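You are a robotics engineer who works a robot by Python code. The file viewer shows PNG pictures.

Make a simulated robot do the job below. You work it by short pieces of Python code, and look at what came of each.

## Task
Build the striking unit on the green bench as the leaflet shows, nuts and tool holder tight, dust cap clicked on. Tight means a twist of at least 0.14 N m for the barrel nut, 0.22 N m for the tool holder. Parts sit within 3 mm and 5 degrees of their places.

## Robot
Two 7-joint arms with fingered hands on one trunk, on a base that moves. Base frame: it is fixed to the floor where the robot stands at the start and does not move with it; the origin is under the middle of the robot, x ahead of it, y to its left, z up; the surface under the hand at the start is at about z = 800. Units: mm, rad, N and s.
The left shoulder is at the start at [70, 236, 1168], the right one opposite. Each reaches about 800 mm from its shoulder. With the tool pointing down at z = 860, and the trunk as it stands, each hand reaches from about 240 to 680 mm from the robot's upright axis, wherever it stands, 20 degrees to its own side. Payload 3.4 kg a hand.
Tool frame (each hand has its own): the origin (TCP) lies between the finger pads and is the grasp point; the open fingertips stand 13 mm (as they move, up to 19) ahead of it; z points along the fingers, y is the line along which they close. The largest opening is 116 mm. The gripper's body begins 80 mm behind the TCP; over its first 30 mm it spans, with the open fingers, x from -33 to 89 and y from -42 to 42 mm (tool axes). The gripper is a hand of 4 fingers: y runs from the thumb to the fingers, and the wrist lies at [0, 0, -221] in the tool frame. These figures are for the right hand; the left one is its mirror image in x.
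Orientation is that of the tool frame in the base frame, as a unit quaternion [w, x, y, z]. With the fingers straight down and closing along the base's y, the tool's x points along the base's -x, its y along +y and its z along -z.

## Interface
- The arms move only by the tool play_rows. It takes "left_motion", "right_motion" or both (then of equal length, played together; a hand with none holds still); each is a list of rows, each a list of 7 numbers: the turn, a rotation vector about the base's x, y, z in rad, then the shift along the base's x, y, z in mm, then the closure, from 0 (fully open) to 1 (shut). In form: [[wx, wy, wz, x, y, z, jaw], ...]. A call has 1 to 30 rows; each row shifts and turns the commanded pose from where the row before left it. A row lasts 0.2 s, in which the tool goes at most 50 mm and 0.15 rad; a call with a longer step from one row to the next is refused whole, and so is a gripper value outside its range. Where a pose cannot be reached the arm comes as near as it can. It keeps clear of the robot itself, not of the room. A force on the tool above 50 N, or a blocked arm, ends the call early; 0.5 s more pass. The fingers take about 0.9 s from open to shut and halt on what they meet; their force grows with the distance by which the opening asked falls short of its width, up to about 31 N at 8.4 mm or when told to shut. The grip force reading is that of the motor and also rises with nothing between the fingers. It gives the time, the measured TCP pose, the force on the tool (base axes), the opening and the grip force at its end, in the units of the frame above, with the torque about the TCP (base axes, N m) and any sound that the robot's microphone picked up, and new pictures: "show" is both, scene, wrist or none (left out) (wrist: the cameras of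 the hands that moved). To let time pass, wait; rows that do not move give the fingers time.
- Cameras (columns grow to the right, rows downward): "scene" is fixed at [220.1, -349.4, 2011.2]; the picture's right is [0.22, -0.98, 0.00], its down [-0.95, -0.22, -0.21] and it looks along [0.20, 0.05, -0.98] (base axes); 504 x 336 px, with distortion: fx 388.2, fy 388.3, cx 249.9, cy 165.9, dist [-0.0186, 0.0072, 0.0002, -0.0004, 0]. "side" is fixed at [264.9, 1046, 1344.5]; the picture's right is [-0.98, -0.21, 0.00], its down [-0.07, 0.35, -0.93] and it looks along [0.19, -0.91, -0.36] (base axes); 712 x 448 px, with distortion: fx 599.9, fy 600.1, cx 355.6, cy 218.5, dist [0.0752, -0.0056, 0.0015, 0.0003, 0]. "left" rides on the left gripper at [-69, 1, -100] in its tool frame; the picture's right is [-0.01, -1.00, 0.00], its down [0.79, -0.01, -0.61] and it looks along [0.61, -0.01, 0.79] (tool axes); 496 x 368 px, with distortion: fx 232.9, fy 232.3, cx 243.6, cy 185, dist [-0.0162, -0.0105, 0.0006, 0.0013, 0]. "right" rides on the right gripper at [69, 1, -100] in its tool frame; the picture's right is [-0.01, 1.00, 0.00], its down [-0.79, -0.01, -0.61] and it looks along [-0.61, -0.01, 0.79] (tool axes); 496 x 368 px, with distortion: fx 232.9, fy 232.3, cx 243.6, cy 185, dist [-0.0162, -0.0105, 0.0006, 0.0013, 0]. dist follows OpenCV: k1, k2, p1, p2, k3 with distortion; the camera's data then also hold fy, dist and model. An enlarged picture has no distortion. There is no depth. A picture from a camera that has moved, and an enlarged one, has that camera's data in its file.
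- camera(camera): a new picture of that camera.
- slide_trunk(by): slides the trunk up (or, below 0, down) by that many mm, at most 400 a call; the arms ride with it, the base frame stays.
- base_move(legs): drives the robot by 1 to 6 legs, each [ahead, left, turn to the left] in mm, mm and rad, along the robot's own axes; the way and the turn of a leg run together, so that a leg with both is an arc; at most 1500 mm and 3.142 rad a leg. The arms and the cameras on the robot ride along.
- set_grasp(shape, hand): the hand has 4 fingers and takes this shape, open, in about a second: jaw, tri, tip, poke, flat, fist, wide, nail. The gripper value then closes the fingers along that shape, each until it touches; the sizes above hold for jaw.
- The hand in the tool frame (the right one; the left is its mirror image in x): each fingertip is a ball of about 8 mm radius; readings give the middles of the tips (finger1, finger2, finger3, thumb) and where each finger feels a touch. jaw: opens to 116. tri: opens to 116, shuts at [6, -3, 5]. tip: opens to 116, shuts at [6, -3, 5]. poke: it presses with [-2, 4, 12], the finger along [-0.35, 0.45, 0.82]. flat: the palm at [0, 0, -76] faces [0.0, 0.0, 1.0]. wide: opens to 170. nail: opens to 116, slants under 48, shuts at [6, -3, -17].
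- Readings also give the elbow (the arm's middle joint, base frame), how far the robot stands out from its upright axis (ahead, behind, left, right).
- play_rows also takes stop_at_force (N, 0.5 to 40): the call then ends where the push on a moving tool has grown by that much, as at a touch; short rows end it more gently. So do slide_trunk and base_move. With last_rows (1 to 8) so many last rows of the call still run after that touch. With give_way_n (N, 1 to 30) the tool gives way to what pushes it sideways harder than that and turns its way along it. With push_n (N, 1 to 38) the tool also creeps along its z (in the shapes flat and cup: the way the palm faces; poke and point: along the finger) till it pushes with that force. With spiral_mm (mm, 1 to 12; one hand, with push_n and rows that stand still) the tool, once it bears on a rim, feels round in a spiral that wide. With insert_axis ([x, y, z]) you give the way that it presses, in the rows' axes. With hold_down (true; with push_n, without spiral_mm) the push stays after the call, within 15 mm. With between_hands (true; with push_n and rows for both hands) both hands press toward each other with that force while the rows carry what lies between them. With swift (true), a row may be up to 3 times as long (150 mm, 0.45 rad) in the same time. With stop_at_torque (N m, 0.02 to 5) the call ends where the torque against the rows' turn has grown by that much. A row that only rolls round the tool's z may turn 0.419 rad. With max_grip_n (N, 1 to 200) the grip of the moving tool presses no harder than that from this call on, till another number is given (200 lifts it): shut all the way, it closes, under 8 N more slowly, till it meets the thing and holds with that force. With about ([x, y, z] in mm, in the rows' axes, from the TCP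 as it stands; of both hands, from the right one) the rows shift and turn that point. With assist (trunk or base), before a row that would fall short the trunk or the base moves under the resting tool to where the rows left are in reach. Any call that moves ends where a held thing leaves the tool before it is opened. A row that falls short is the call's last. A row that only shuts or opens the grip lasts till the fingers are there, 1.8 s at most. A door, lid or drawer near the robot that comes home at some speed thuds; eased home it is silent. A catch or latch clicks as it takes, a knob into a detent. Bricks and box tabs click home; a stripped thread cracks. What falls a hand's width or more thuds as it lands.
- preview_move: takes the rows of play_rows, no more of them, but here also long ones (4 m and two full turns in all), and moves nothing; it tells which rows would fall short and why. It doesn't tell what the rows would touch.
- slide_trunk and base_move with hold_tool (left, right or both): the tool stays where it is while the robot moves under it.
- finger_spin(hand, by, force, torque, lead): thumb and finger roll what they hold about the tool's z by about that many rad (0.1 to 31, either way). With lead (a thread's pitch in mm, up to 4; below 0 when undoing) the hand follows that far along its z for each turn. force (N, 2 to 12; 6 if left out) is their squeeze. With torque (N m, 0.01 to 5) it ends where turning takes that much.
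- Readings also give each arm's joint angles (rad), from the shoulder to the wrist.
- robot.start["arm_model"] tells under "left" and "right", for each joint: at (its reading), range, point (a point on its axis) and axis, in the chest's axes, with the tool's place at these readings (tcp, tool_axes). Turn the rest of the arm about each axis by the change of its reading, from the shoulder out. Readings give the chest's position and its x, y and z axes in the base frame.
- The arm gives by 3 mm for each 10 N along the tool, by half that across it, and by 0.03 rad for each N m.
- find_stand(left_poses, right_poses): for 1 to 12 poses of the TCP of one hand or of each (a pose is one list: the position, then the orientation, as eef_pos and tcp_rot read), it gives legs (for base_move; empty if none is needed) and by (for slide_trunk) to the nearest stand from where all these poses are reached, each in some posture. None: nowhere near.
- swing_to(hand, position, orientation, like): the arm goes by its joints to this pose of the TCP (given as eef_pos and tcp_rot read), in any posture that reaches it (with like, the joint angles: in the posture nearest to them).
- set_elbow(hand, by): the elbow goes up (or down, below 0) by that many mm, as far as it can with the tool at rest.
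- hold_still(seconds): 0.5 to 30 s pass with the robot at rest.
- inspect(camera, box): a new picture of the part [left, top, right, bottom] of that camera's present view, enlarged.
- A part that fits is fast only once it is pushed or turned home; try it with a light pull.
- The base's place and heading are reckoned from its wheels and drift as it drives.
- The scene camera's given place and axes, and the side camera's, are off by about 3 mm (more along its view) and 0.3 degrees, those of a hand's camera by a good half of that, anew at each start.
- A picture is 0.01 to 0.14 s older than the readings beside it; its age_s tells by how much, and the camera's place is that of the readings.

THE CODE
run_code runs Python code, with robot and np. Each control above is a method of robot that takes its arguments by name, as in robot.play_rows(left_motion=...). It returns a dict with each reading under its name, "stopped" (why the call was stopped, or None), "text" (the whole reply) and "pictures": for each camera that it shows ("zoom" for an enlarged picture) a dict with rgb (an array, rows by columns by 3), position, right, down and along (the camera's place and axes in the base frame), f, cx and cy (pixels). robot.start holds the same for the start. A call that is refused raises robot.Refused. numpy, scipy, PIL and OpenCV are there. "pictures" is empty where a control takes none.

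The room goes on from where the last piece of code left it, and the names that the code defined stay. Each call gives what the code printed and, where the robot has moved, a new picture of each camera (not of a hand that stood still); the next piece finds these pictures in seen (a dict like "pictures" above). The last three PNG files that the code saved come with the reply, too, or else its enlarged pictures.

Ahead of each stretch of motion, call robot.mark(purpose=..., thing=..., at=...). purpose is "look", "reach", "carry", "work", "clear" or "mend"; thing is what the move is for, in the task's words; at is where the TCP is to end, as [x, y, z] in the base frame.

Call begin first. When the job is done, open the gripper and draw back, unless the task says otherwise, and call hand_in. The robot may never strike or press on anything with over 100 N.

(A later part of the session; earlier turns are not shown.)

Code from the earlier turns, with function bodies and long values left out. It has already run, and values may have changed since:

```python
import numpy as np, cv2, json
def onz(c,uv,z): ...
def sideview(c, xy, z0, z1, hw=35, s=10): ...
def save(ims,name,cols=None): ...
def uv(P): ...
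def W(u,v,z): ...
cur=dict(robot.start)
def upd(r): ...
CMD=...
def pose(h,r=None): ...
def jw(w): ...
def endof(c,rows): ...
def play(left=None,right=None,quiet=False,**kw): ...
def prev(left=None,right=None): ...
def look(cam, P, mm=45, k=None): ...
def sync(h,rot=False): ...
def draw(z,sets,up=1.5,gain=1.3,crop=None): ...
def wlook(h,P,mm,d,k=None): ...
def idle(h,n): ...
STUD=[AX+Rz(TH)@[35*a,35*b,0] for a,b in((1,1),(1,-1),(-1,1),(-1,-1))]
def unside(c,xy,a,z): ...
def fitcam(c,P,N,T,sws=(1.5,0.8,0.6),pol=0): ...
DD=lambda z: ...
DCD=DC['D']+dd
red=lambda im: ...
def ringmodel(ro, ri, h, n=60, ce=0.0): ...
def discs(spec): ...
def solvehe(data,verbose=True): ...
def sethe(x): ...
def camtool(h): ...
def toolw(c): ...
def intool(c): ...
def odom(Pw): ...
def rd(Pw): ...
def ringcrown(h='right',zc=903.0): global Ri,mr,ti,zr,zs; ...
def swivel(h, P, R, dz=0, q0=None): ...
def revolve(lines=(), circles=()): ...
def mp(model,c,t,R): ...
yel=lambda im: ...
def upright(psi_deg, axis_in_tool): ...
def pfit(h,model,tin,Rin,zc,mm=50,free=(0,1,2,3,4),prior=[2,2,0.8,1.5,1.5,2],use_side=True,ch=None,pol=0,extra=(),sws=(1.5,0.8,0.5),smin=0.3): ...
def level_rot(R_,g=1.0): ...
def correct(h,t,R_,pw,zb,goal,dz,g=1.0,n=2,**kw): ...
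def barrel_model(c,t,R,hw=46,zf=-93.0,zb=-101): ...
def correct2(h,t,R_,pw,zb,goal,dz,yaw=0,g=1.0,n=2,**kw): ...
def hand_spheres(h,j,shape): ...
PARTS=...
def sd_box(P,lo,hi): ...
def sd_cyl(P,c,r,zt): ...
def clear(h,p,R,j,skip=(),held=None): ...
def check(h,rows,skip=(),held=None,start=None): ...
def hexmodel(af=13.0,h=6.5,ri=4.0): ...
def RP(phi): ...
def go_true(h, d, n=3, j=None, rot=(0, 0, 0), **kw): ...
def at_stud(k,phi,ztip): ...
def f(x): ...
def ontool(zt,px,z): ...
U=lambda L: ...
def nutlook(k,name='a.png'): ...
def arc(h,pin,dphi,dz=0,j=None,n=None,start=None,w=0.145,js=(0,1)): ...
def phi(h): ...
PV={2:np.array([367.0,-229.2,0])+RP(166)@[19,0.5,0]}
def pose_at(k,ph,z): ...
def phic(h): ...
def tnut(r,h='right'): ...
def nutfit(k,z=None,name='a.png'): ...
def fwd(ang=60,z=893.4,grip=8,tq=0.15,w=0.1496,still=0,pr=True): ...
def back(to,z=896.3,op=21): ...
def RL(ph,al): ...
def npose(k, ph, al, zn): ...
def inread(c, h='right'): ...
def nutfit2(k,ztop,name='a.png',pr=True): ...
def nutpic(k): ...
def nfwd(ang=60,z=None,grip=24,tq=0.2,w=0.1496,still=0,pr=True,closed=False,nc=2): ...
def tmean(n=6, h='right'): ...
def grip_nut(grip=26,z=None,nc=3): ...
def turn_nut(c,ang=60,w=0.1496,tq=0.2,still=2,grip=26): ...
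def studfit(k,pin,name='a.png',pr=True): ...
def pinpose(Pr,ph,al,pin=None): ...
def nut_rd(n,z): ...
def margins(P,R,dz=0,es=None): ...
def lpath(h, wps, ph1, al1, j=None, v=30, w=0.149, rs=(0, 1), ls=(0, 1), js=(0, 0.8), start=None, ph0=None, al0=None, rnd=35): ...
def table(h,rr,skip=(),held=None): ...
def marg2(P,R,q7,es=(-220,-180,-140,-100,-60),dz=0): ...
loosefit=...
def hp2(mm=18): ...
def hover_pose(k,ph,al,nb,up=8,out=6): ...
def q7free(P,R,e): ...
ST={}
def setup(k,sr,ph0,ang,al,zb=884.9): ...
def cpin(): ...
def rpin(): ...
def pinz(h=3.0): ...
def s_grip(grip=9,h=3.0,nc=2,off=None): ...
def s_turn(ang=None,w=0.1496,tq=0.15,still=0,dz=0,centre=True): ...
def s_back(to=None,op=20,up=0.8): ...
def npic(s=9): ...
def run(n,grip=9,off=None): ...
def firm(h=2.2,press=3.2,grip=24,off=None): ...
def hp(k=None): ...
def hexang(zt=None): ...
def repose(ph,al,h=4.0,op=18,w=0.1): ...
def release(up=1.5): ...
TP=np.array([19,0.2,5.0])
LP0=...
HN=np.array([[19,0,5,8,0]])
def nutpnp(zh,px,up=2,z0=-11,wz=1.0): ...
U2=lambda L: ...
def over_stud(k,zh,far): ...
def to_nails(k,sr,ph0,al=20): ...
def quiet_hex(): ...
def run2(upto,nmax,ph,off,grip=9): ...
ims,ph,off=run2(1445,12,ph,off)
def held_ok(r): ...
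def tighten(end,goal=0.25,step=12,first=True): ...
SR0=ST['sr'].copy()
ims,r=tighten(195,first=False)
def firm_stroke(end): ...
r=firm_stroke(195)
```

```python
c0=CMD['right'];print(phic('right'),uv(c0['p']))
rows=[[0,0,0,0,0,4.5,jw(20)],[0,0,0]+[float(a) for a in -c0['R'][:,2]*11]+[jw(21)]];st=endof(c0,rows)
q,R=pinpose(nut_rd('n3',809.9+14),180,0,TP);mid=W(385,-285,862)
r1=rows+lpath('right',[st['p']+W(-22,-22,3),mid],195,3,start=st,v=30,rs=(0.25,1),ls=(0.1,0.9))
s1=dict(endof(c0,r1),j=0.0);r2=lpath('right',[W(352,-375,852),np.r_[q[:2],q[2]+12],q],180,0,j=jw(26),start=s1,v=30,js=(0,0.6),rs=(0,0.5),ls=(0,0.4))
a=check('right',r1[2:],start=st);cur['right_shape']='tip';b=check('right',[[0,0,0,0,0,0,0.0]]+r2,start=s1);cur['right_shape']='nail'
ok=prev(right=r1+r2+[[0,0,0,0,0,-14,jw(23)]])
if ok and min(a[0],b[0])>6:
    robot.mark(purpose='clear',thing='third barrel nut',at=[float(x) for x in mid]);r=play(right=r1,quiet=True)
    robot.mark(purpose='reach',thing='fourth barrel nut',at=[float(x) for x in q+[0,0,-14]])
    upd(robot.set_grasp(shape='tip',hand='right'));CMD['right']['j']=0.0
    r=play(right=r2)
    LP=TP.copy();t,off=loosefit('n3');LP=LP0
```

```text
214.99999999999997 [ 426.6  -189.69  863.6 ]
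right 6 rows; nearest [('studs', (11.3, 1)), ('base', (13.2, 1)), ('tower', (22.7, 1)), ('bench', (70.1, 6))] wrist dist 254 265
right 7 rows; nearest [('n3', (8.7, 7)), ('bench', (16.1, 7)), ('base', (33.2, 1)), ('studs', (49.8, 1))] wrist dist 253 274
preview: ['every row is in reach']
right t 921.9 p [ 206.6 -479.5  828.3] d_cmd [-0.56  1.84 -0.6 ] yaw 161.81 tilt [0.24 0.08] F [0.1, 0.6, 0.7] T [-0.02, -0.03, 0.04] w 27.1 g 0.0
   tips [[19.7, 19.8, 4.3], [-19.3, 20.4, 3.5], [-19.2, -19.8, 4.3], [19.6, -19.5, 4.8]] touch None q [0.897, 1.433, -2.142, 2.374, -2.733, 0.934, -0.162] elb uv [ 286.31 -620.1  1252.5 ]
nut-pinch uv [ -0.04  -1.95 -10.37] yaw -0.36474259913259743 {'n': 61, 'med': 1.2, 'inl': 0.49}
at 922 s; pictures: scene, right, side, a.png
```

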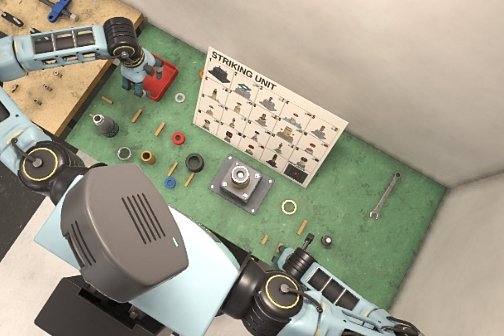

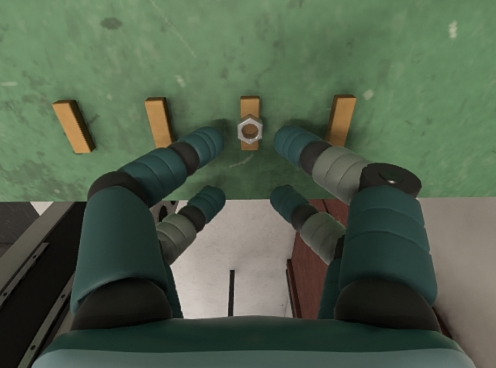

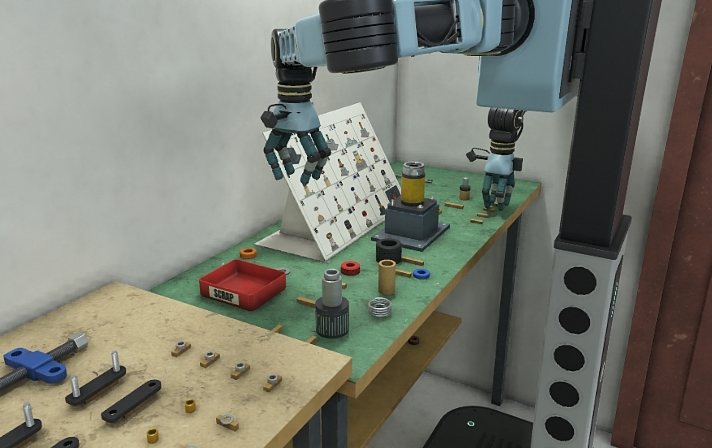

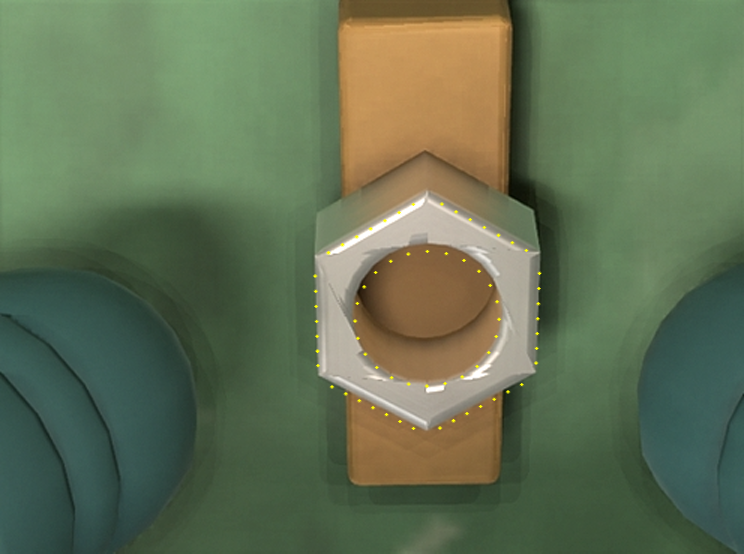

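```python
p,R=pose('right');d=off+W(0.3,0.5,0);d[2]=815.3-p[2]+0.2
rows=[[0,0,0]+[float(a) for a in d*f]+[jw(23)] for f in(0.45,0.35,0.2)]
r=play(right=rows,stop_at_force=3)
if r['stopped']: sync('right')
r=play(right=[[0,0,0,0,0,0,1.0]]*3,max_grip_n=7)
p,R=pose('right');zh=look('right',p+R@TP,16);save([draw(intool(zh),[[TP]])],'b.png')
tp=r['right_fingertips'];gap=tp[0][1]-tp[3][1];print(gap)
del PARTS['n3']
NTt=np.array([19.1,0.1,2.6]);NB=NTt+[0,0,6.4]
q,R=hover_pose(0,77,0,NB,up=9,out=3);p0=CMD['right']['p']
rows=[[0,0,0,0,0,3,1.0],[0,0,0,0,0,8,1.0]];st=endof(CMD['right'],rows)
wps=[p0+W(5,6,34),W(352,-215,868),W(385,-85,900),W(480,-45,912),np.r_[(q+W(3,22,0))[:2],q[2]+2],q]
rr=rows+lpath('right',wps,77,0,start=st,v=36,rs=(0.25,0.88),rnd=45)
table('right',rr,held=HN);c=check('right',rr[2:],held=HN,start=st);ok=prev(right=rr)
```

```text
right t 923.0 p [ 207.4 -482.8  815.8] d_cmd [ 0.44 -0.   -0.3 ] yaw 161.81 tilt [0.24 0.08] F [0.8, -0.4, -0.2] T [-0.02, 0.0, -0.04] w 22.7 g 0.1
   tips [[18.9, 18.2, 5.6], [-18.7, 19.7, 4.9], [-19.2, -19.8, 4.3], [19.7, -19.0, 5.5]] touch None q [0.881, 1.396, -2.142, 2.327, -2.744, 0.911, -0.143] elb uv [ 298.37 -614.46 1240.5 ]
left_mean force: [-0.03, 0.05, -0.03]
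right_mean force: [0.07, 0.16, 0.04]
right t 924.7 p [ 207.3 -482.9  815.7] d_cmd [ 0.34 -0.1  -0.4 ] yaw 161.81 tilt [0.24 0.08] F [0.4, 0.5, -0.4] T [0.01, 0.04, -0.01] w 6.4 g 6.9
   tips [[19.4, 12.7, 4.2], [-18.8, 5.0, 3.7], [-18.8, -7.5, 4.0], [18.8, -12.5, 4.1]] touch [[18.7, 6.6, 4.2], None, None, [19.1, -6.1, 4.1]] q [0.881, 1.396, -2.142, 2.327, -2.744, 0.911, -0.143] elb uv [ 298.37 -614.46 1240.5 ]
25.2
1 [ 344. -397.  819.] phi 180 wd 281 [(6, 'bench'), (65, 'anvil'), (70, 'astand')]
2 [ 344. -397.  827.] phi 180 wd 274 [(14, 'bench'), (65, 'anvil'), (72, 'astand')]
3 [ 347. -393.  837.] phi 180 wd 265 [(24, 'bench'), (64, 'anvil'), (74, 'astand')]
4 [ 349. -373.  850.] phi 180 wd 252 [(37, 'bench'), (71, 'anvil'), (85, 'astand')]
5 [ 350. -349.  854.] phi 180 wd 247 [(41, 'bench'), (84, 'anvil'), (97, 'cage')]
6 [ 350. -325.  857.] phi 180 wd 246 [(44, 'bench'), (93, 'base'), (95, 'cage')]
7 [ 351. -300.  859.] phi 180 wd 247 [(46, 'bench'), (73, 'base'), (90, 'studs')]
8 [ 351. -276.  862.] phi 176 wd 251 [(49, 'bench'), (55, 'base'), (71, 'studs')]
9 [ 352. -252.  864.] phi 168 wd 258 [(41, 'base'), (51, 'bench'), (55, 'studs')]
10 [ 353. -228.  868.] phi 160 wd 266 [(32, 'base'), (41, 'studs'), (55, 'bench')]
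11 [ 356. -204.  872.] phi 151 wd 275 [(27, 'base'), (33, 'studs'), (49, 'tower')]
12 [ 361. -180.  877.] phi 143 wd 287 [(24, 'base'), (32, 'studs'), (36, 'tower')]
13 [ 367. -157.  882.] phi 135 wd 299 [(21, 'base'), (27, 'tower'), (35, 'studs')]
14 [ 373. -134.  888.] phi 127 wd 313 [(19, 'base'), (23, 'tower'), (26, 'studs')]
15 [ 380. -112.  894.] phi 119 wd 329 [(18, 'base'), (20, 'studs'), (23, 'tower')]
16 [393. -91. 899.] phi 110 wd 346 [(13, 'base'), (16, 'studs'), (24, 'tower')]
17 [411. -76. 903.] phi 102 wd 363 [(10, 'base'), (13, 'studs'), (25, 'tower')]
18 [432. -65. 906.] phi 94 wd 380 [(16, 'base'), (18, 'studs'), (27, 'tower')]
19 [455. -56. 909.] phi 86 wd 396 [(23, 'base'), (28, 'studs'), (31, 'tower')]
20 [479. -52. 911.] phi 77 wd 412 [(27, 'base'), (33, 'tower'), (36, 'studs')]
21 [502. -59. 911.] phi 77 wd 419 [(23, 'base'), (24, 'studs'), (33, 'tower')]
22 [514. -80. 910.] phi 77 wd 414 [(9, 'studs'), (16, 'base'), (18, 'tower')]
23 [513. -90. 909.] phi 77 wd 407 [(6, 'studs'), (8, 'tower'), (15, 'base')]
right 21 rows; nearest [('studs', (5.6, 21)), ('tower', (7.9, 21)), ('base', (9.6, 15)), ('bench', (19.1, 1))] wrist dist 246 419
preview: ['every row is in reach']
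at 925 s; pictures: scene, right, side, b.png
```

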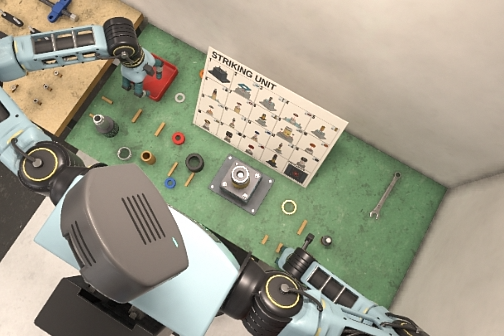

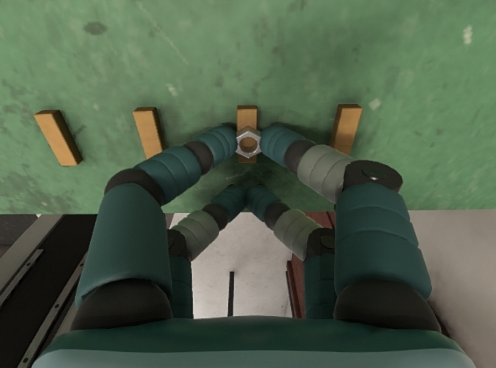

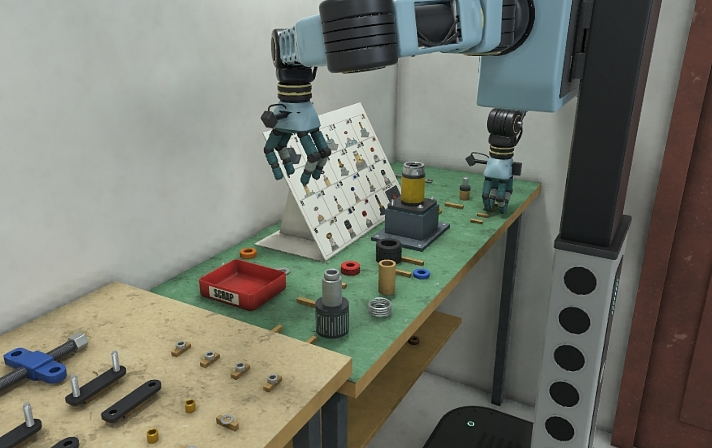

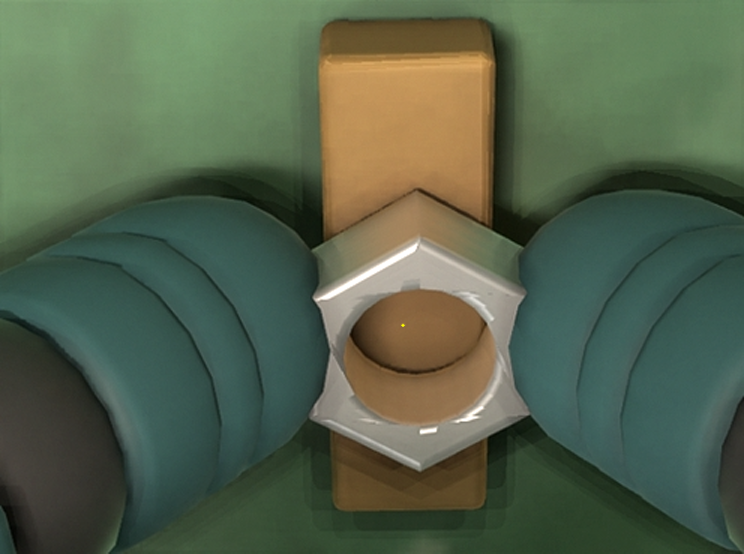

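```python
wps=[p0+W(7,6,32),W(352,-215,868),W(375,-75,908),W(480,-42,914),np.r_[(q+W(3,22,0))[:2],q[2]+2],q]
rr=rows+lpath('right',wps,77,0,start=st,v=36,rs=(0.25,0.88),rnd=45)
c=check('right',rr[2:],held=HN,start=st);ok=prev(right=rr)
if ok and c[0]>4 and c[1]>244:
    robot.mark(purpose='carry',thing='fourth barrel nut to the far-left stud',at=[float(a) for a in q])
    r=play(right=rr);p,R=pose('right');zh=look('right',p+R@[21,0,8],14);save([draw(intool(zh),[[NTt]],up=2)],'a.png')
```

```text
right 21 rows; nearest [('studs', (5.6, 21)), ('tower', (7.9, 21)), ('base', (15.3, 21)), ('bench', (19.1, 1))] wrist dist 247 420
preview: ['every row is in reach']
right t 930.6 p [ 460.7 -240.9  910.6] d_cmd [-0.16  1.4   1.8 ] yaw 58.82 tilt [ 0.27 -0.24] F [0.1, 0.3, -0.5] T [0.01, -0.01, 0.01] w 7.1 g 6.9
   tips [[19.4, 12.7, 4.2], [-18.8, 5.0, 3.7], [-18.8, -7.5, 4.0], [18.8, -12.5, 4.1]] touch [[19.5, 7.6, 3.9], None, None, [19.2, -6.1, 3.1]] q [0.789, 0.243, -1.382, 1.803, -2.323, 1.695, 1.672] elb uv [ 449.21 -388.86 1113.7 ]
at 931 s; pictures: scene, right, side, a.png
```

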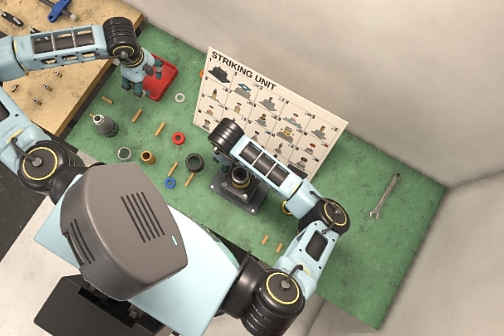

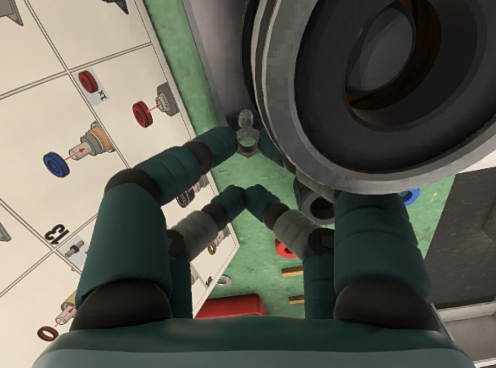

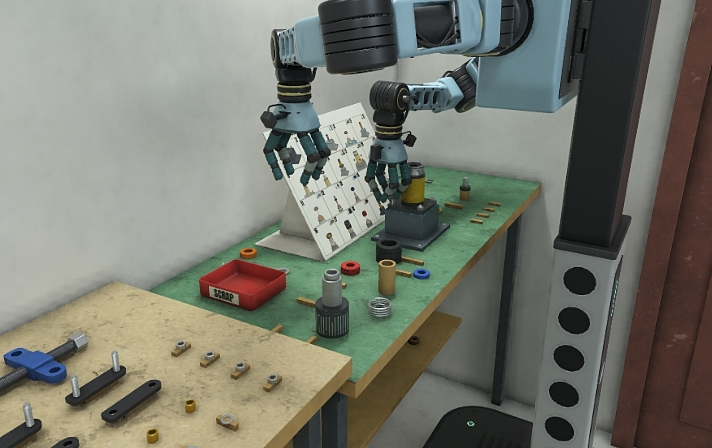

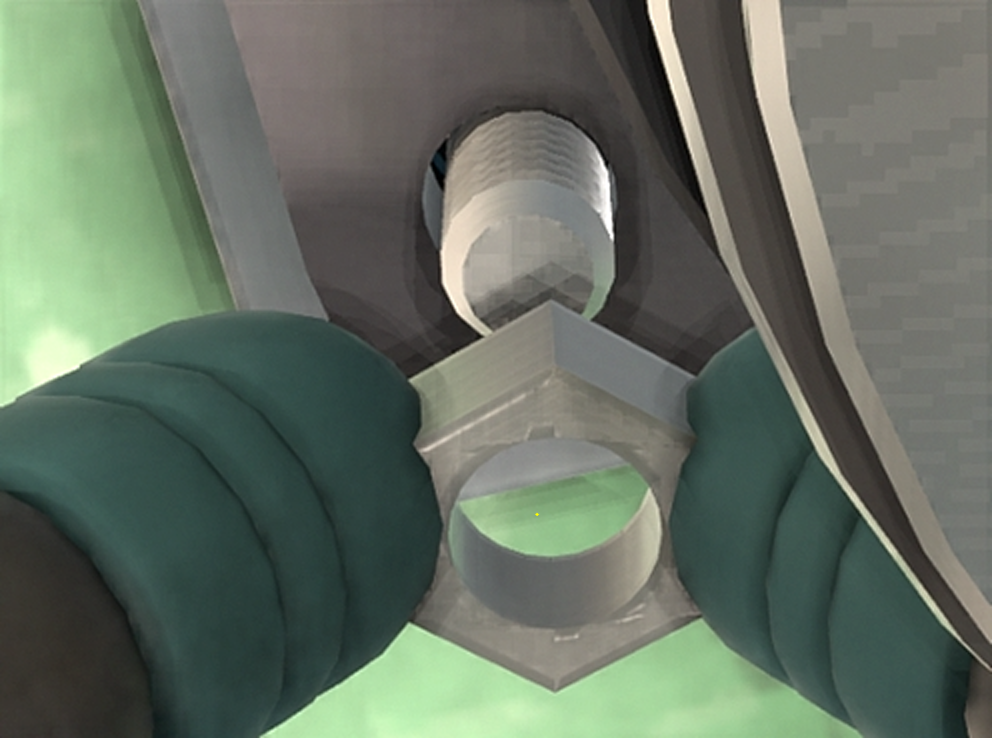

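```python
zt=intool(zh);a=onz(zt,U2([[555,365],[556,691]]),2.9);print(a.mean(0),np.linalg.norm(a[0]-a[1]));b=onz(zt,U2([[553,299]]),9.3);print(b-[7.45,0,0])
NTt=a.mean(0);NB=(NTt+[0,0,6.4]+b-[7.45,0,0])/2
stud,zh=over_stud(0,zh,[528,216])
```

```text
[18.    0.88  2.9 ] 14.862627991603055
[18.01  0.89  9.3 ]
stud-PV [-0.45  1.34] d [ 0.04 -4.12 -8.02]
right t 931.4 p [ 458.8 -243.8  901.9] d_cmd [-0.76  1.73  0.22] yaw 58.82 tilt [ 0.27 -0.24] F [0.0, -0.8, 0.1] T [0.0, 0.0, -0.01] w 7.1 g 7.1
   tips [[19.4, 12.7, 4.2], [-18.8, 5.0, 3.7], [-18.8, -7.5, 4.0], [18.8, -12.5, 4.1]] touch [[19.0, 6.7, 3.6], None, None, [19.4, -6.7, 3.9]] q [0.78, 0.253, -1.389, 1.796, -2.332, 1.677, 1.663] elb uv [ 445.27 -390.33 1111.  ]
   moved uv [-0.92 -3.34 -8.7 ] asked [-0.25 -3.48 -7.12]
by readings [-0.96  0.78  1.82]
at 931 s; pictures: scene, right, side, a.png
```

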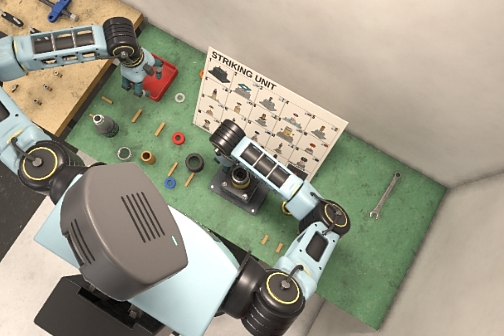

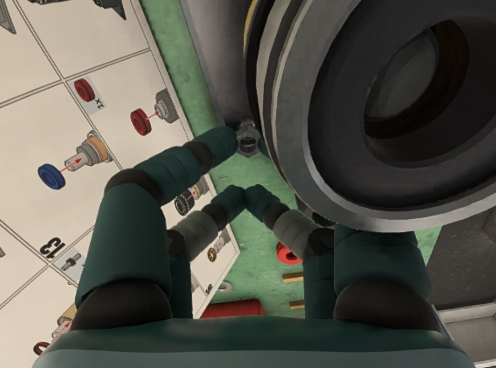

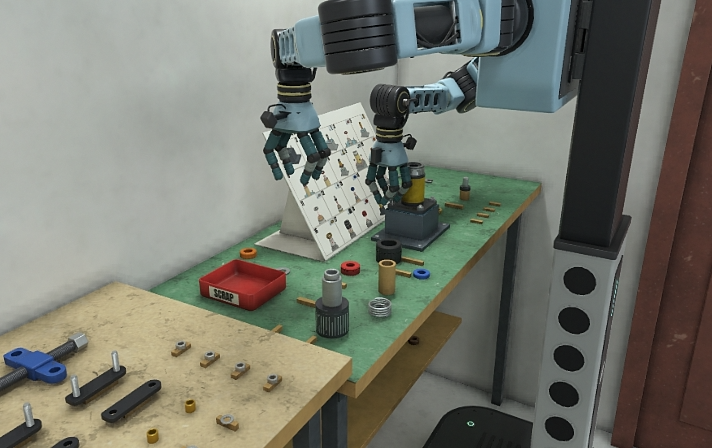

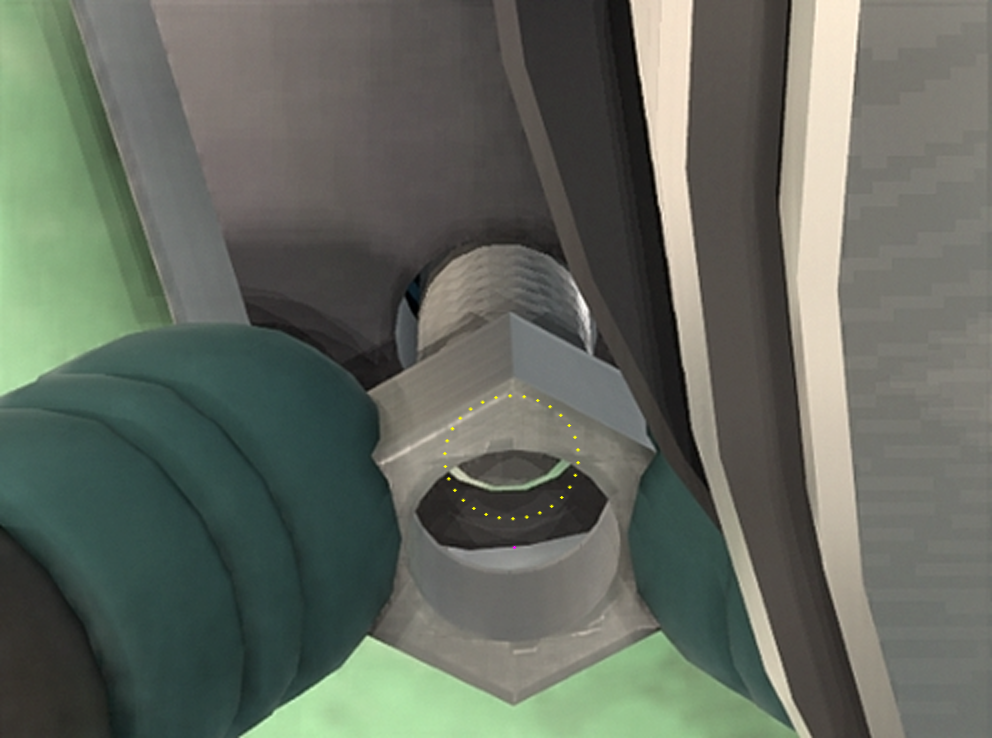

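```python
p,R=pose('right');d=R@[1.35,-0.1,0];dz=894.3-p[2]
rows=[[0,0,0,float(d[0]),float(d[1]),-0.3,1.0],[0,0,0,0,0,-0.7,1.0]]+[[0,0,0,0,0,float((dz+1)/5),1.0]]*5
r=play(right=rows,stop_at_force=2.5)
if r['stopped']: sync('right')
p,R=pose('right');zh=look('right',p+R@[21,0,8],14);zl=look('left',rd(STUD[0]+[0,0,890]),12);zs=wlook('side',STUD[0]+[0,0,890],25,DCD)
sr0=p+R@[18,0.9,5];print('sr-PV',uv(sr0-PV[0])[:2])
save([zh['rgb'],zl['rgb'],np.clip(sideview(zs,STUD[0][:2],875,905,hw=20,s=12)*1.5,0,255).astype(np.uint8)],'a.png')
```

```text
right t 933.1 p [ 458.5 -245.3  894.5] d_cmd [-0.45  1.44  0.42] yaw 58.82 tilt [ 0.27 -0.24] F [1.9, 0.6, -0.4] T [0.01, -0.01, 0.05] w 7.0 g 7.2
   tips [[19.4, 11.4, 3.9], [-18.8, 5.0, 3.7], [-18.8, -7.5, 4.0], [18.8, -12.5, 4.1]] touch [[19.2, 6.2, 4.5], None, None, [19.7, -6.5, 3.6]] q [0.771, 0.258, -1.4, 1.787, -2.344, 1.658, 1.66] elb uv [ 447.78 -394.88 1109.  ]
sr-PV [-1.29  0.62]
at 933 s; pictures: scene, right, side, a.png
```

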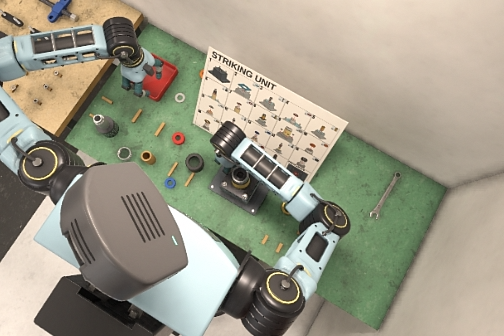

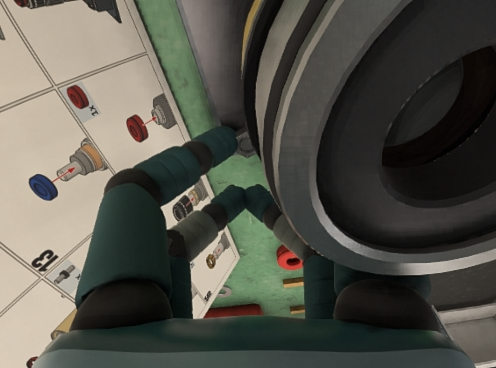

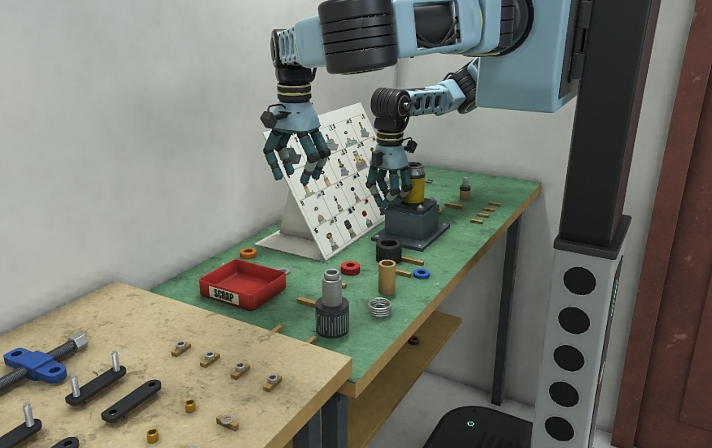

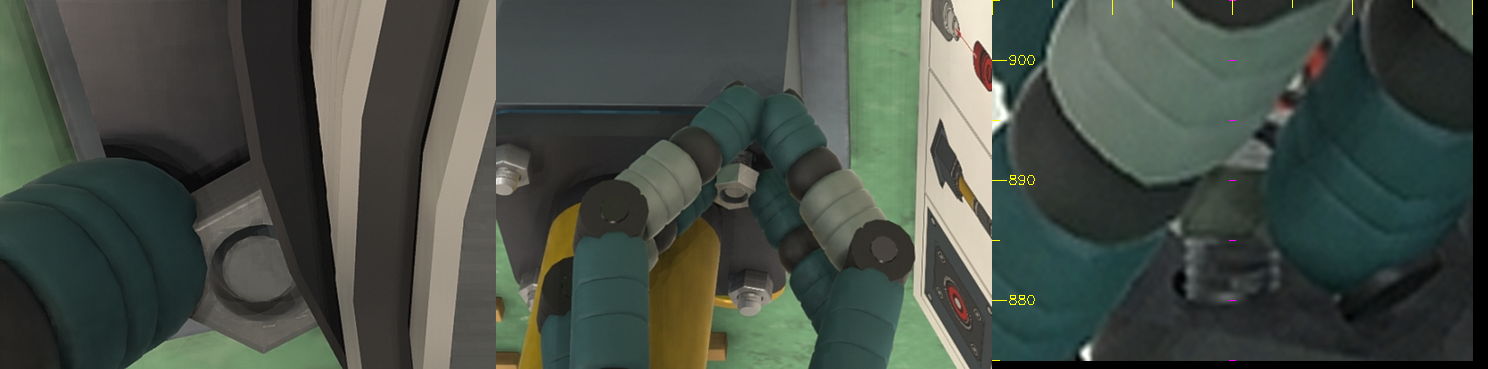

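```python
robot.mark(purpose='work',thing='screw the fourth barrel nut down',at=[float(a) for a in pinpose(np.r_[sr0[:2],884],45,20)[0]])
c0=CMD['right'];q,R=pinpose(np.r_[sr0[:2],884],77,20);rr=lpath('right',[q],77,20,v=20)
rr+=arc('right',LP,-62,start=endof(c0,rr),w=0.1496);rr+=arc('right',LP,62,start=endof(c0,rr),w=0.1496);ok=prev(right=rr)
if ok:
    r=play(right=[[0,0,0,0,0,-0.7,1.0]]+arc('right',[18.3,0.5,4],-60,w=0.1496),stop_at_torque=0.15,quiet=True);print(r['stopped'],r['right_wrist_force'],phi('right'),r['right_fingertips'])
    PIN=LP.copy();setup(0,sr0+W(0.3,-0.5,0),77,60,20,zb=885.3);ST['turned']=60
    r=to_nails(0,ST['sr'],77)
    if r:
        ph,off,im=hexang();ST['sr']=0.5*ST['sr']+0.5*(rpin()+off)
        ims,ph,off=run2(1445,4,ph,off)
        zl=look('left',rd(STUD[0]+[0,0,890]),12);zs=wlook('side',STUD[0]+[0,0,890],25,DCD)
        save([im]+ims,'a.png',8);save([zl['rgb'],np.clip(sideview(zs,STUD[0][:2],875,905,hw=20,s=12)*1.5,0,255).astype(np.uint8)],'b.png')
```

```text
preview: ['every row is in reach']
None [-0.9, 1.5, -0.3] 16.738589249447223 [[19.2, 9.3, 2.7], [-19.7, 2.5, 4.0], [-19.0, -5.5, 2.9], [17.7, -9.8, 3.5]]
tips [[19.1, 18.7, -18.3], [-19.0, 19.1, -17.5], [-19.3, -18.2, -18.2], [18.8, -19.4, -17.3]] pin [ 0.54 -1.77 21.17]
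preview: ['every row is in reach']
repose F [-0.2, 0.7, 0.2] h 9.4
flats at phi 23.5 (mod 60), hand 76.7 -> 6.7 q 0.80 stud-pinch [ 1.03 -1.09] stud-sr [ 0.63 -0.13] {'n': 36, 'med': 1.78, 'inl': 0.39}
t 945.9 sum 120 pin [-0.1  0.8] h 5.0 F [0.5, -2.2, 4.0] Tn 0.038 g 9.0 gap 18.6 tz -17.7 -17.8  
      nut went 66, flats 1 off [-0.2 -1.6]
t 953.3 sum 185 pin [-1.2  1.4] h 5.4 F [0.2, 1.4, 3.5] Tn -0.010 g 9.3 gap 18.3 tz -17.8 -17.8  
      nut went 62, flats -1 off [0.3 0.7]
t 960.0 sum 248 pin [1.7 2.3] h 4.5 F [4.0, 1.3, 4.1] Tn 0.010 g 8.6 gap 19.4 tz -17.6 -17.6  
      nut went 59, flats 0 off [-0.5 -0.3]
t 967.7 sum 307 pin [-0.4  1.9] h 4.5 F [1.0, 1.5, 3.4] Tn 0.052 g 9.1 gap 18.9 tz -19.4 -17.3  
      nut went 61, flats -1 off [-0.6  0.3]
at 971 s; pictures: scene, right, side, b.png
```

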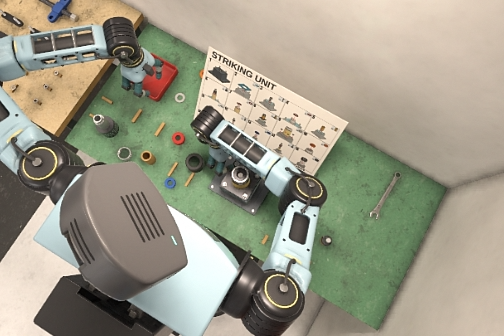

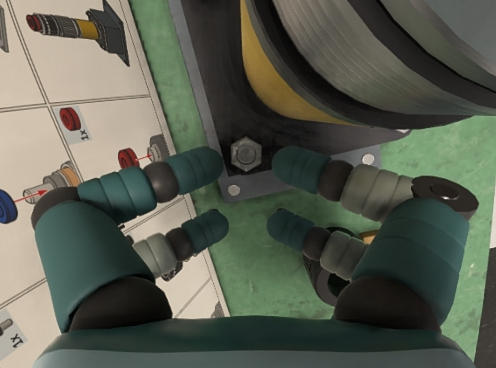

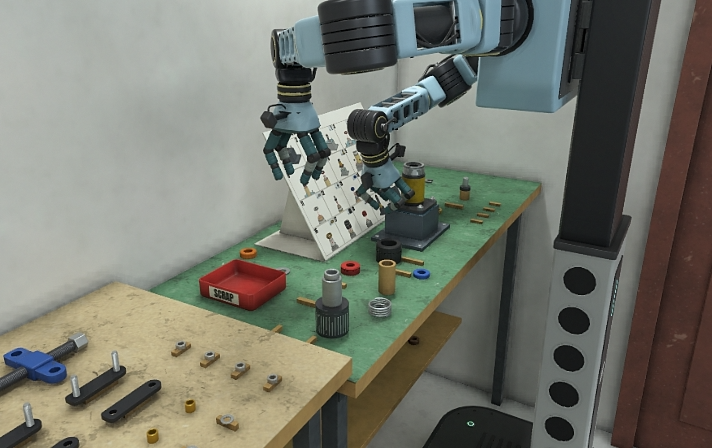

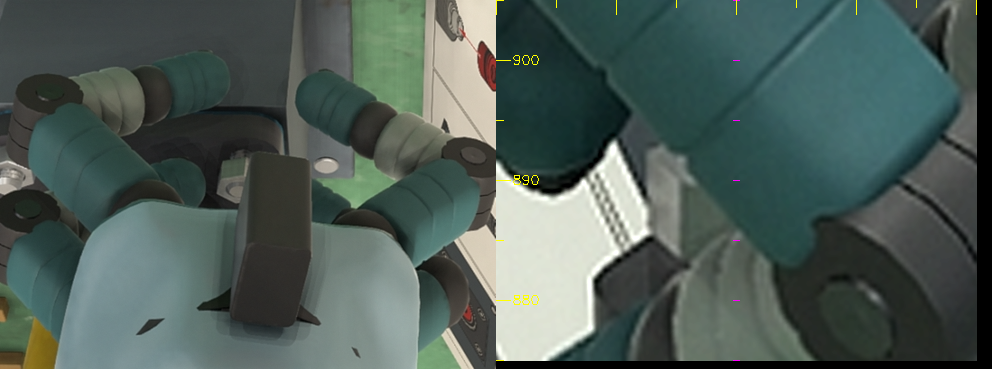

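```python
ims,ph,off=run2(1450,19,ph,off)
zl=look('left',rd(STUD[0]+[0,0,890]),12);zs=wlook('side',STUD[0]+[0,0,890],25,DCD)
save([np.clip(i*1.5,0,255).astype(np.uint8) for i in ims],'a.png',8);save([zl['rgb'],np.clip(sideview(zs,STUD[0][:2],875,905,hw=20,s=12)*1.5,0,255).astype(np.uint8)],'b.png')
```

```text
t 975.4 sum 367 pin [0.5 1.9] h 4.3 F [3.1, 1.2, 4.1] Tn -0.022 g 9.1 gap 19.0 tz -17.5 -17.8  
      nut went 59, flats 1 off [ 1.2 -0.1]
t 982.7 sum 425 pin [-0.4  1.1] h 5.2 F [3.8, -2.5, 4.2] Tn -0.005 g 8.5 gap 19.9 tz -18.0 -17.5  
      nut went 60, flats 1 off [ 1.8 -0. ]
t 990.2 sum 486 pin [0.6 1.5] h 4.6 F [2.8, -0.9, 3.4] Tn 0.008 g 9.0 gap 18.6 tz -18.2 -17.9  
      nut went 61, flats 0 off [-0.4 -1.7]
t 997.1 sum 546 pin [-0.4  1.3] h 4.5 F [-1.3, 2.0, 4.3] Tn -0.001 g 9.0 gap 19.9 tz -18.0 -18.3  
      nut went 60, flats 0 off [1.8 0.9]
t 1004.5 sum 607 pin [1.7 2.3] h 4.8 F [4.6, 0.7, 2.8] Tn 0.011 g 8.9 gap 20.8 tz -17.7 -17.7  
      nut went 59, flats 0 off [ 0.6 -0.5]
t 1011.5 sum 666 pin [0.8 1.3] h 4.7 F [2.8, 0.6, 3.1] Tn -0.021 g 8.9 gap 19.2 tz -18.3 -19.2  
      nut went 61, flats -1 off [-0.5 -0. ]
t 1018.9 sum 727 pin [0.2 2.2] h 5.3 F [4.6, 1.7, 4.6] Tn 0.026 g 9.1 gap 19.8 tz -17.6 -19.1  
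      nut went 59, flats -0 off [1.2 0.8]
t 1026.9 sum 787 pin [-0.3  3.1] h 3.8 F [2.5, 0.9, 3.8] Tn 0.024 g 8.8 gap 20.0 tz -17.5 -17.6  
      nut went 60, flats 1 off [ 1.1 -0.7]
t 1034.3 sum 846 pin [-0.1  2.6] h 4.6 F [4.0, 2.0, 4.6] Tn -0.010 g 8.8 gap 19.0 tz -18.9 -17.6  
      nut went 61, flats -0 off [ 1.5 -0.1]
t 1041.8 sum 907 pin [1.  1.3] h 5.2 F [4.1, 0.4, 3.8] Tn 0.017 g 8.6 gap 19.7 tz -17.4 -17.7  
      nut went 59, flats 0 off [0.5 0.3]
t 1049.4 sum 966 pin [-0.1  1.2] h 5.8 F [2.7, 2.2, 2.8] Tn 0.002 g 8.5 gap 20.3 tz -18.0 -17.5  
      nut went 60, flats 1 off [ 1.3 -0.1]
t 1056.8 sum 1026 pin [-0.   1.4] h 5.2 F [1.4, -0.4, 4.7] Tn 0.005 g 9.0 gap 19.8 tz -17.8 -18.4  
      nut went 63, flats -2 off [-2.9  1. ]
t 1063.5 sum 1088 pin [0.1 3.4] h 5.2 F [3.7, 6.3, 3.8] Tn 0.042 g 8.6 gap 18.5 tz -18.3 -19.0  
      nut went 58, flats -0 off [1.3 0.3]
t 1070.9 sum 1147 pin [-0.2  0.4] h 4.6 F [3.2, 3.2, 4.2] Tn -0.003 g 9.4 gap 20.0 tz -18.7 -19.4  
      nut went 59, flats 0 off [-0.  -0.5]
t 1079.2 sum 1206 pin [-0.8  2.6] h 4.4 F [2.2, 4.1, 3.3] Tn 0.030 g 9.2 gap 18.0 tz -18.0 -18.4  
      nut went 60, flats 0 off [ 1.5 -0. ]
t 1086.6 sum 1266 pin [-0.9  2.4] h 4.3 F [3.0, 2.5, 3.3] Tn 0.007 g 8.9 gap 18.9 tz -17.5 -18.1  
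      nut went 60, flats 0 off [-0.8 -0.1]
t 1094.2 sum 1326 pin [-0.2  1.4] h 4.3 F [1.6, 3.5, 6.5] Tn 0.031 g 9.2 gap 19.4 tz -18.2 -19.2  
      nut went 60, flats -0 off [-1.6  1.5]
t 1101.8 sum 1387 pin [-1.7  3.6] h 5.3 F [1.2, 3.8, 4.1] Tn 0.015 g 8.6 gap 18.2 tz -18.6 -19.1  
      nut went 60, flats 0 off [-1.5  1.8]
t 1110.0 sum 1447 pin [-0.6  3. ] h 4.2 F [4.5, 5.2, 3.5] Tn 0.017 g 9.2 gap 18.9 tz -17.3 -19.0  
      nut went 60, flats 0 off [1.3 0.7]
at 1114 s; pictures: scene, side, a.png, b.png
```

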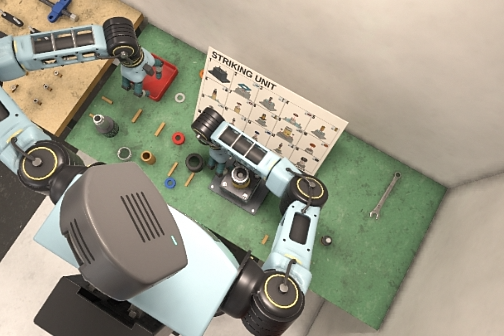

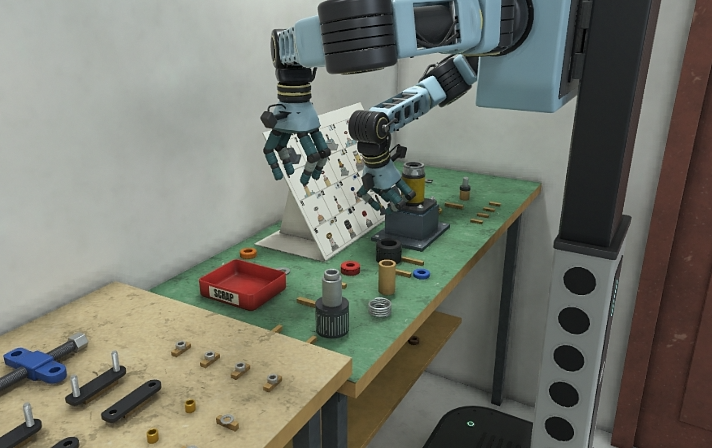

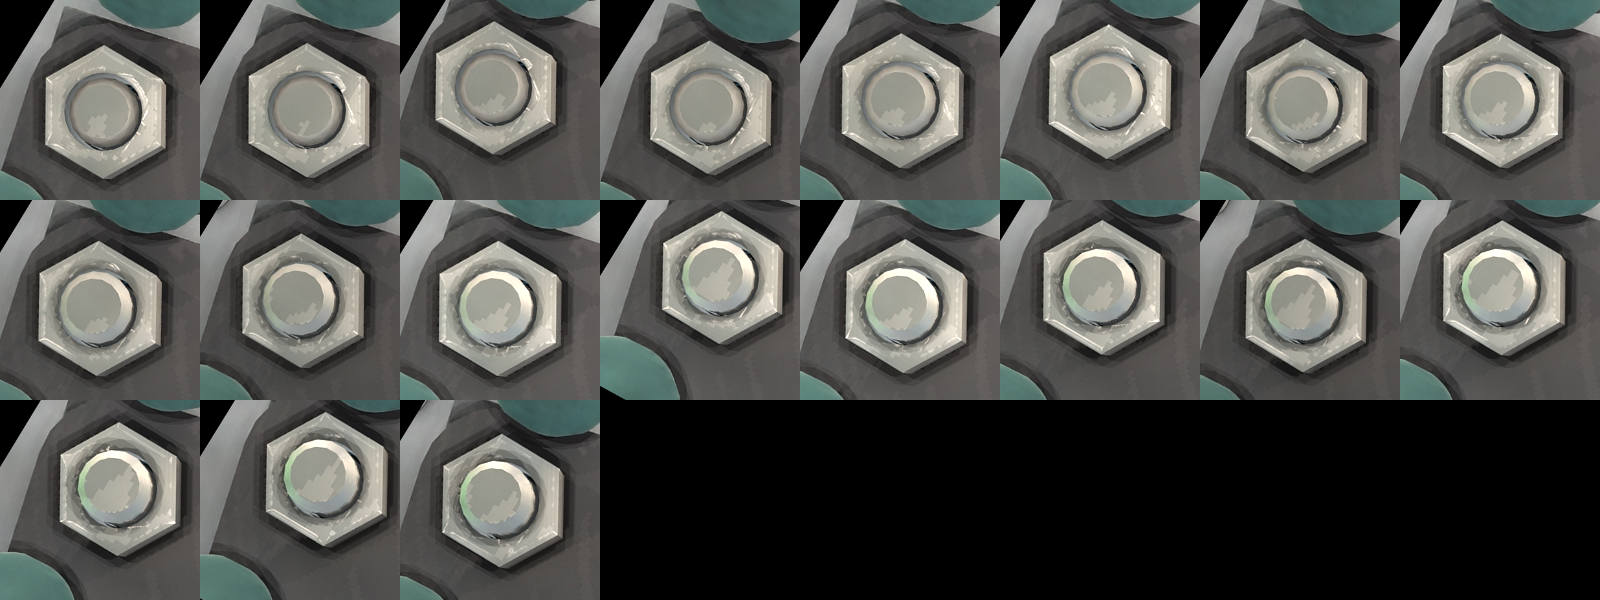

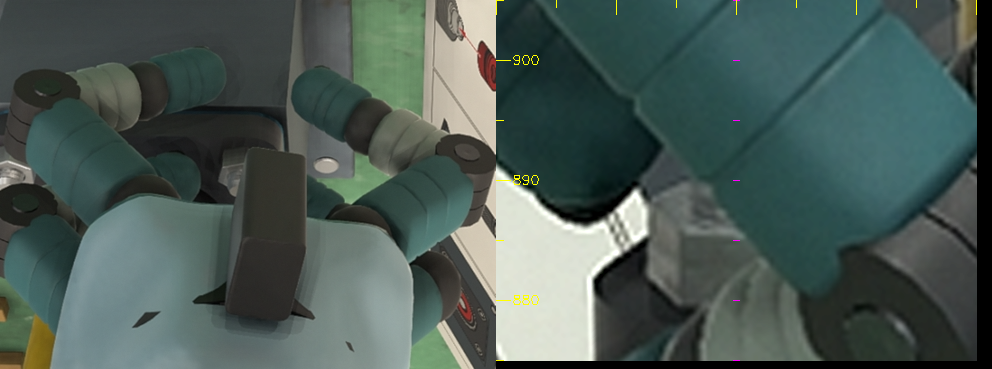

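```python
print(uv(rpin()+off-ST['sr']))
ST['sr']=ST['sr']+W(0.4,1.4,0);SR0=ST['sr'].copy()
r=firm(h=2.6,off=off,press=3.4);ims=[hp()]
if held_ok(r) and r['right_grasp_force']>10:
    ims,r=tighten(15,goal=0.25,step=15)
save([np.clip(i*1.4,0,255).astype(np.uint8) for i in ims],'a.png',5)
```

```text
[ 0.12 -0.12 -5.35]
light: h 4.6 gap 20.5 [-1.5, 0.6, 4.1] 3.7
firm: h 3.2 gap 20.6 [-2.0, -3.7, 12.7] 5.3 Tn -0.003 [[17.5, 5.1, -12.0], None, None, [17.5, -8.3, -12.7]]
at 1117 s; pictures: scene, right, side, a.png
```

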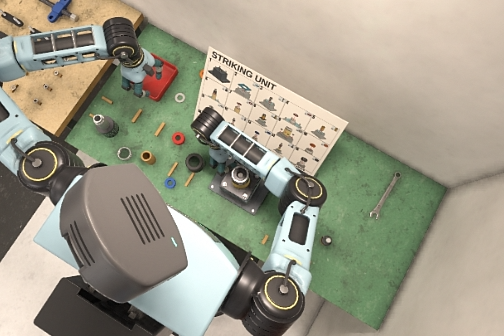

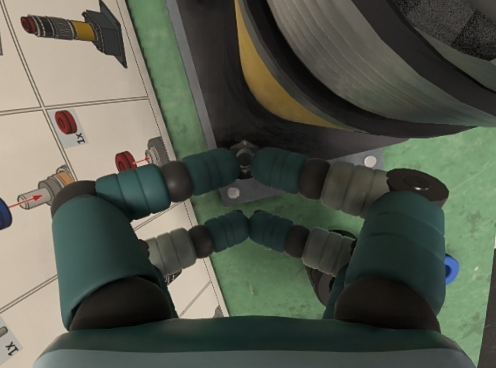

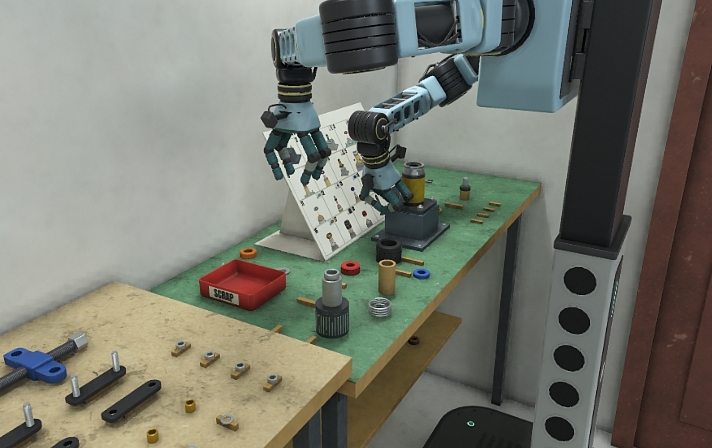

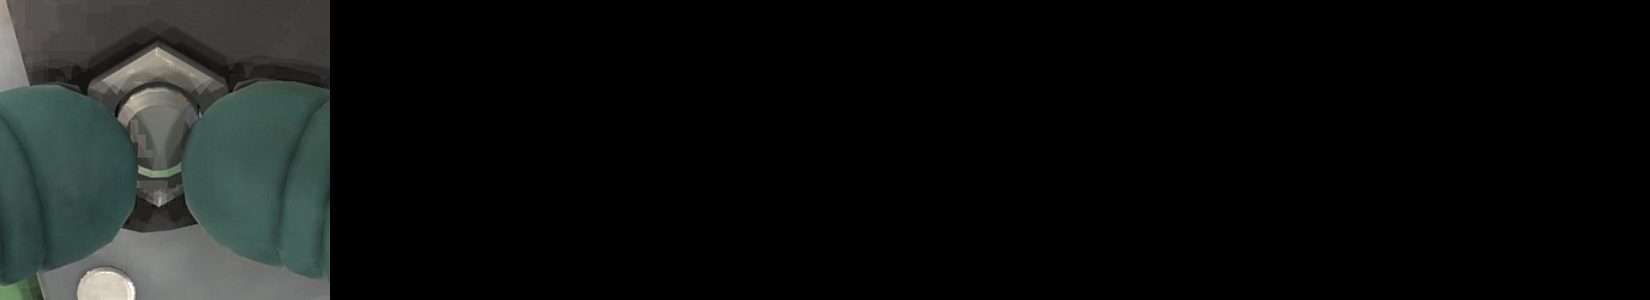

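```python
ims=[hp()]
for i,a in enumerate((24,12,12,12)):
    ST['sr']=cpin()+np.r_[np.array(cur['right_wrist_force'][:2])*0.15,0]
    r=s_turn(a,w=0.1,tq=0.3,still=2);ims.append(hp())
    if tnut(r)>0.11 or not held_ok(r): break
save([np.clip(i*1.4,0,255).astype(np.uint8) for i in ims],'a.png',5);print(uv(ST['sr']-SR0))
```

```text
t 1118.8 sum 1470 pin [-1.5  1.9] h 2.9 F [0.6, 2.8, 10.0] Tn 0.018 g 16.1 gap 20.6 tz -18.9 -18.6  
t 1121.1 sum 1483 pin [-1.   0.7] h 3.4 F [-0.2, 3.6, 10.4] Tn 0.019 g 24.1 gap 20.6 tz -18.9 -18.6  
t 1122.5 sum 1495 pin [-0.6  0.2] h 3.3 F [0.4, 0.9, 10.4] Tn 0.032 g 24.5 gap 20.6 tz -18.9 -18.6  
t 1123.6 sum 1506 pin [-1.5  0.1] h 3.0 F [3.2, 1.4, 8.4] Tn 0.071 g 24.0 gap 20.6 tz -18.9 -18.6  
[ 0.19 -0.78 -9.96]
at 1124 s; pictures: scene, right, side, a.png
```

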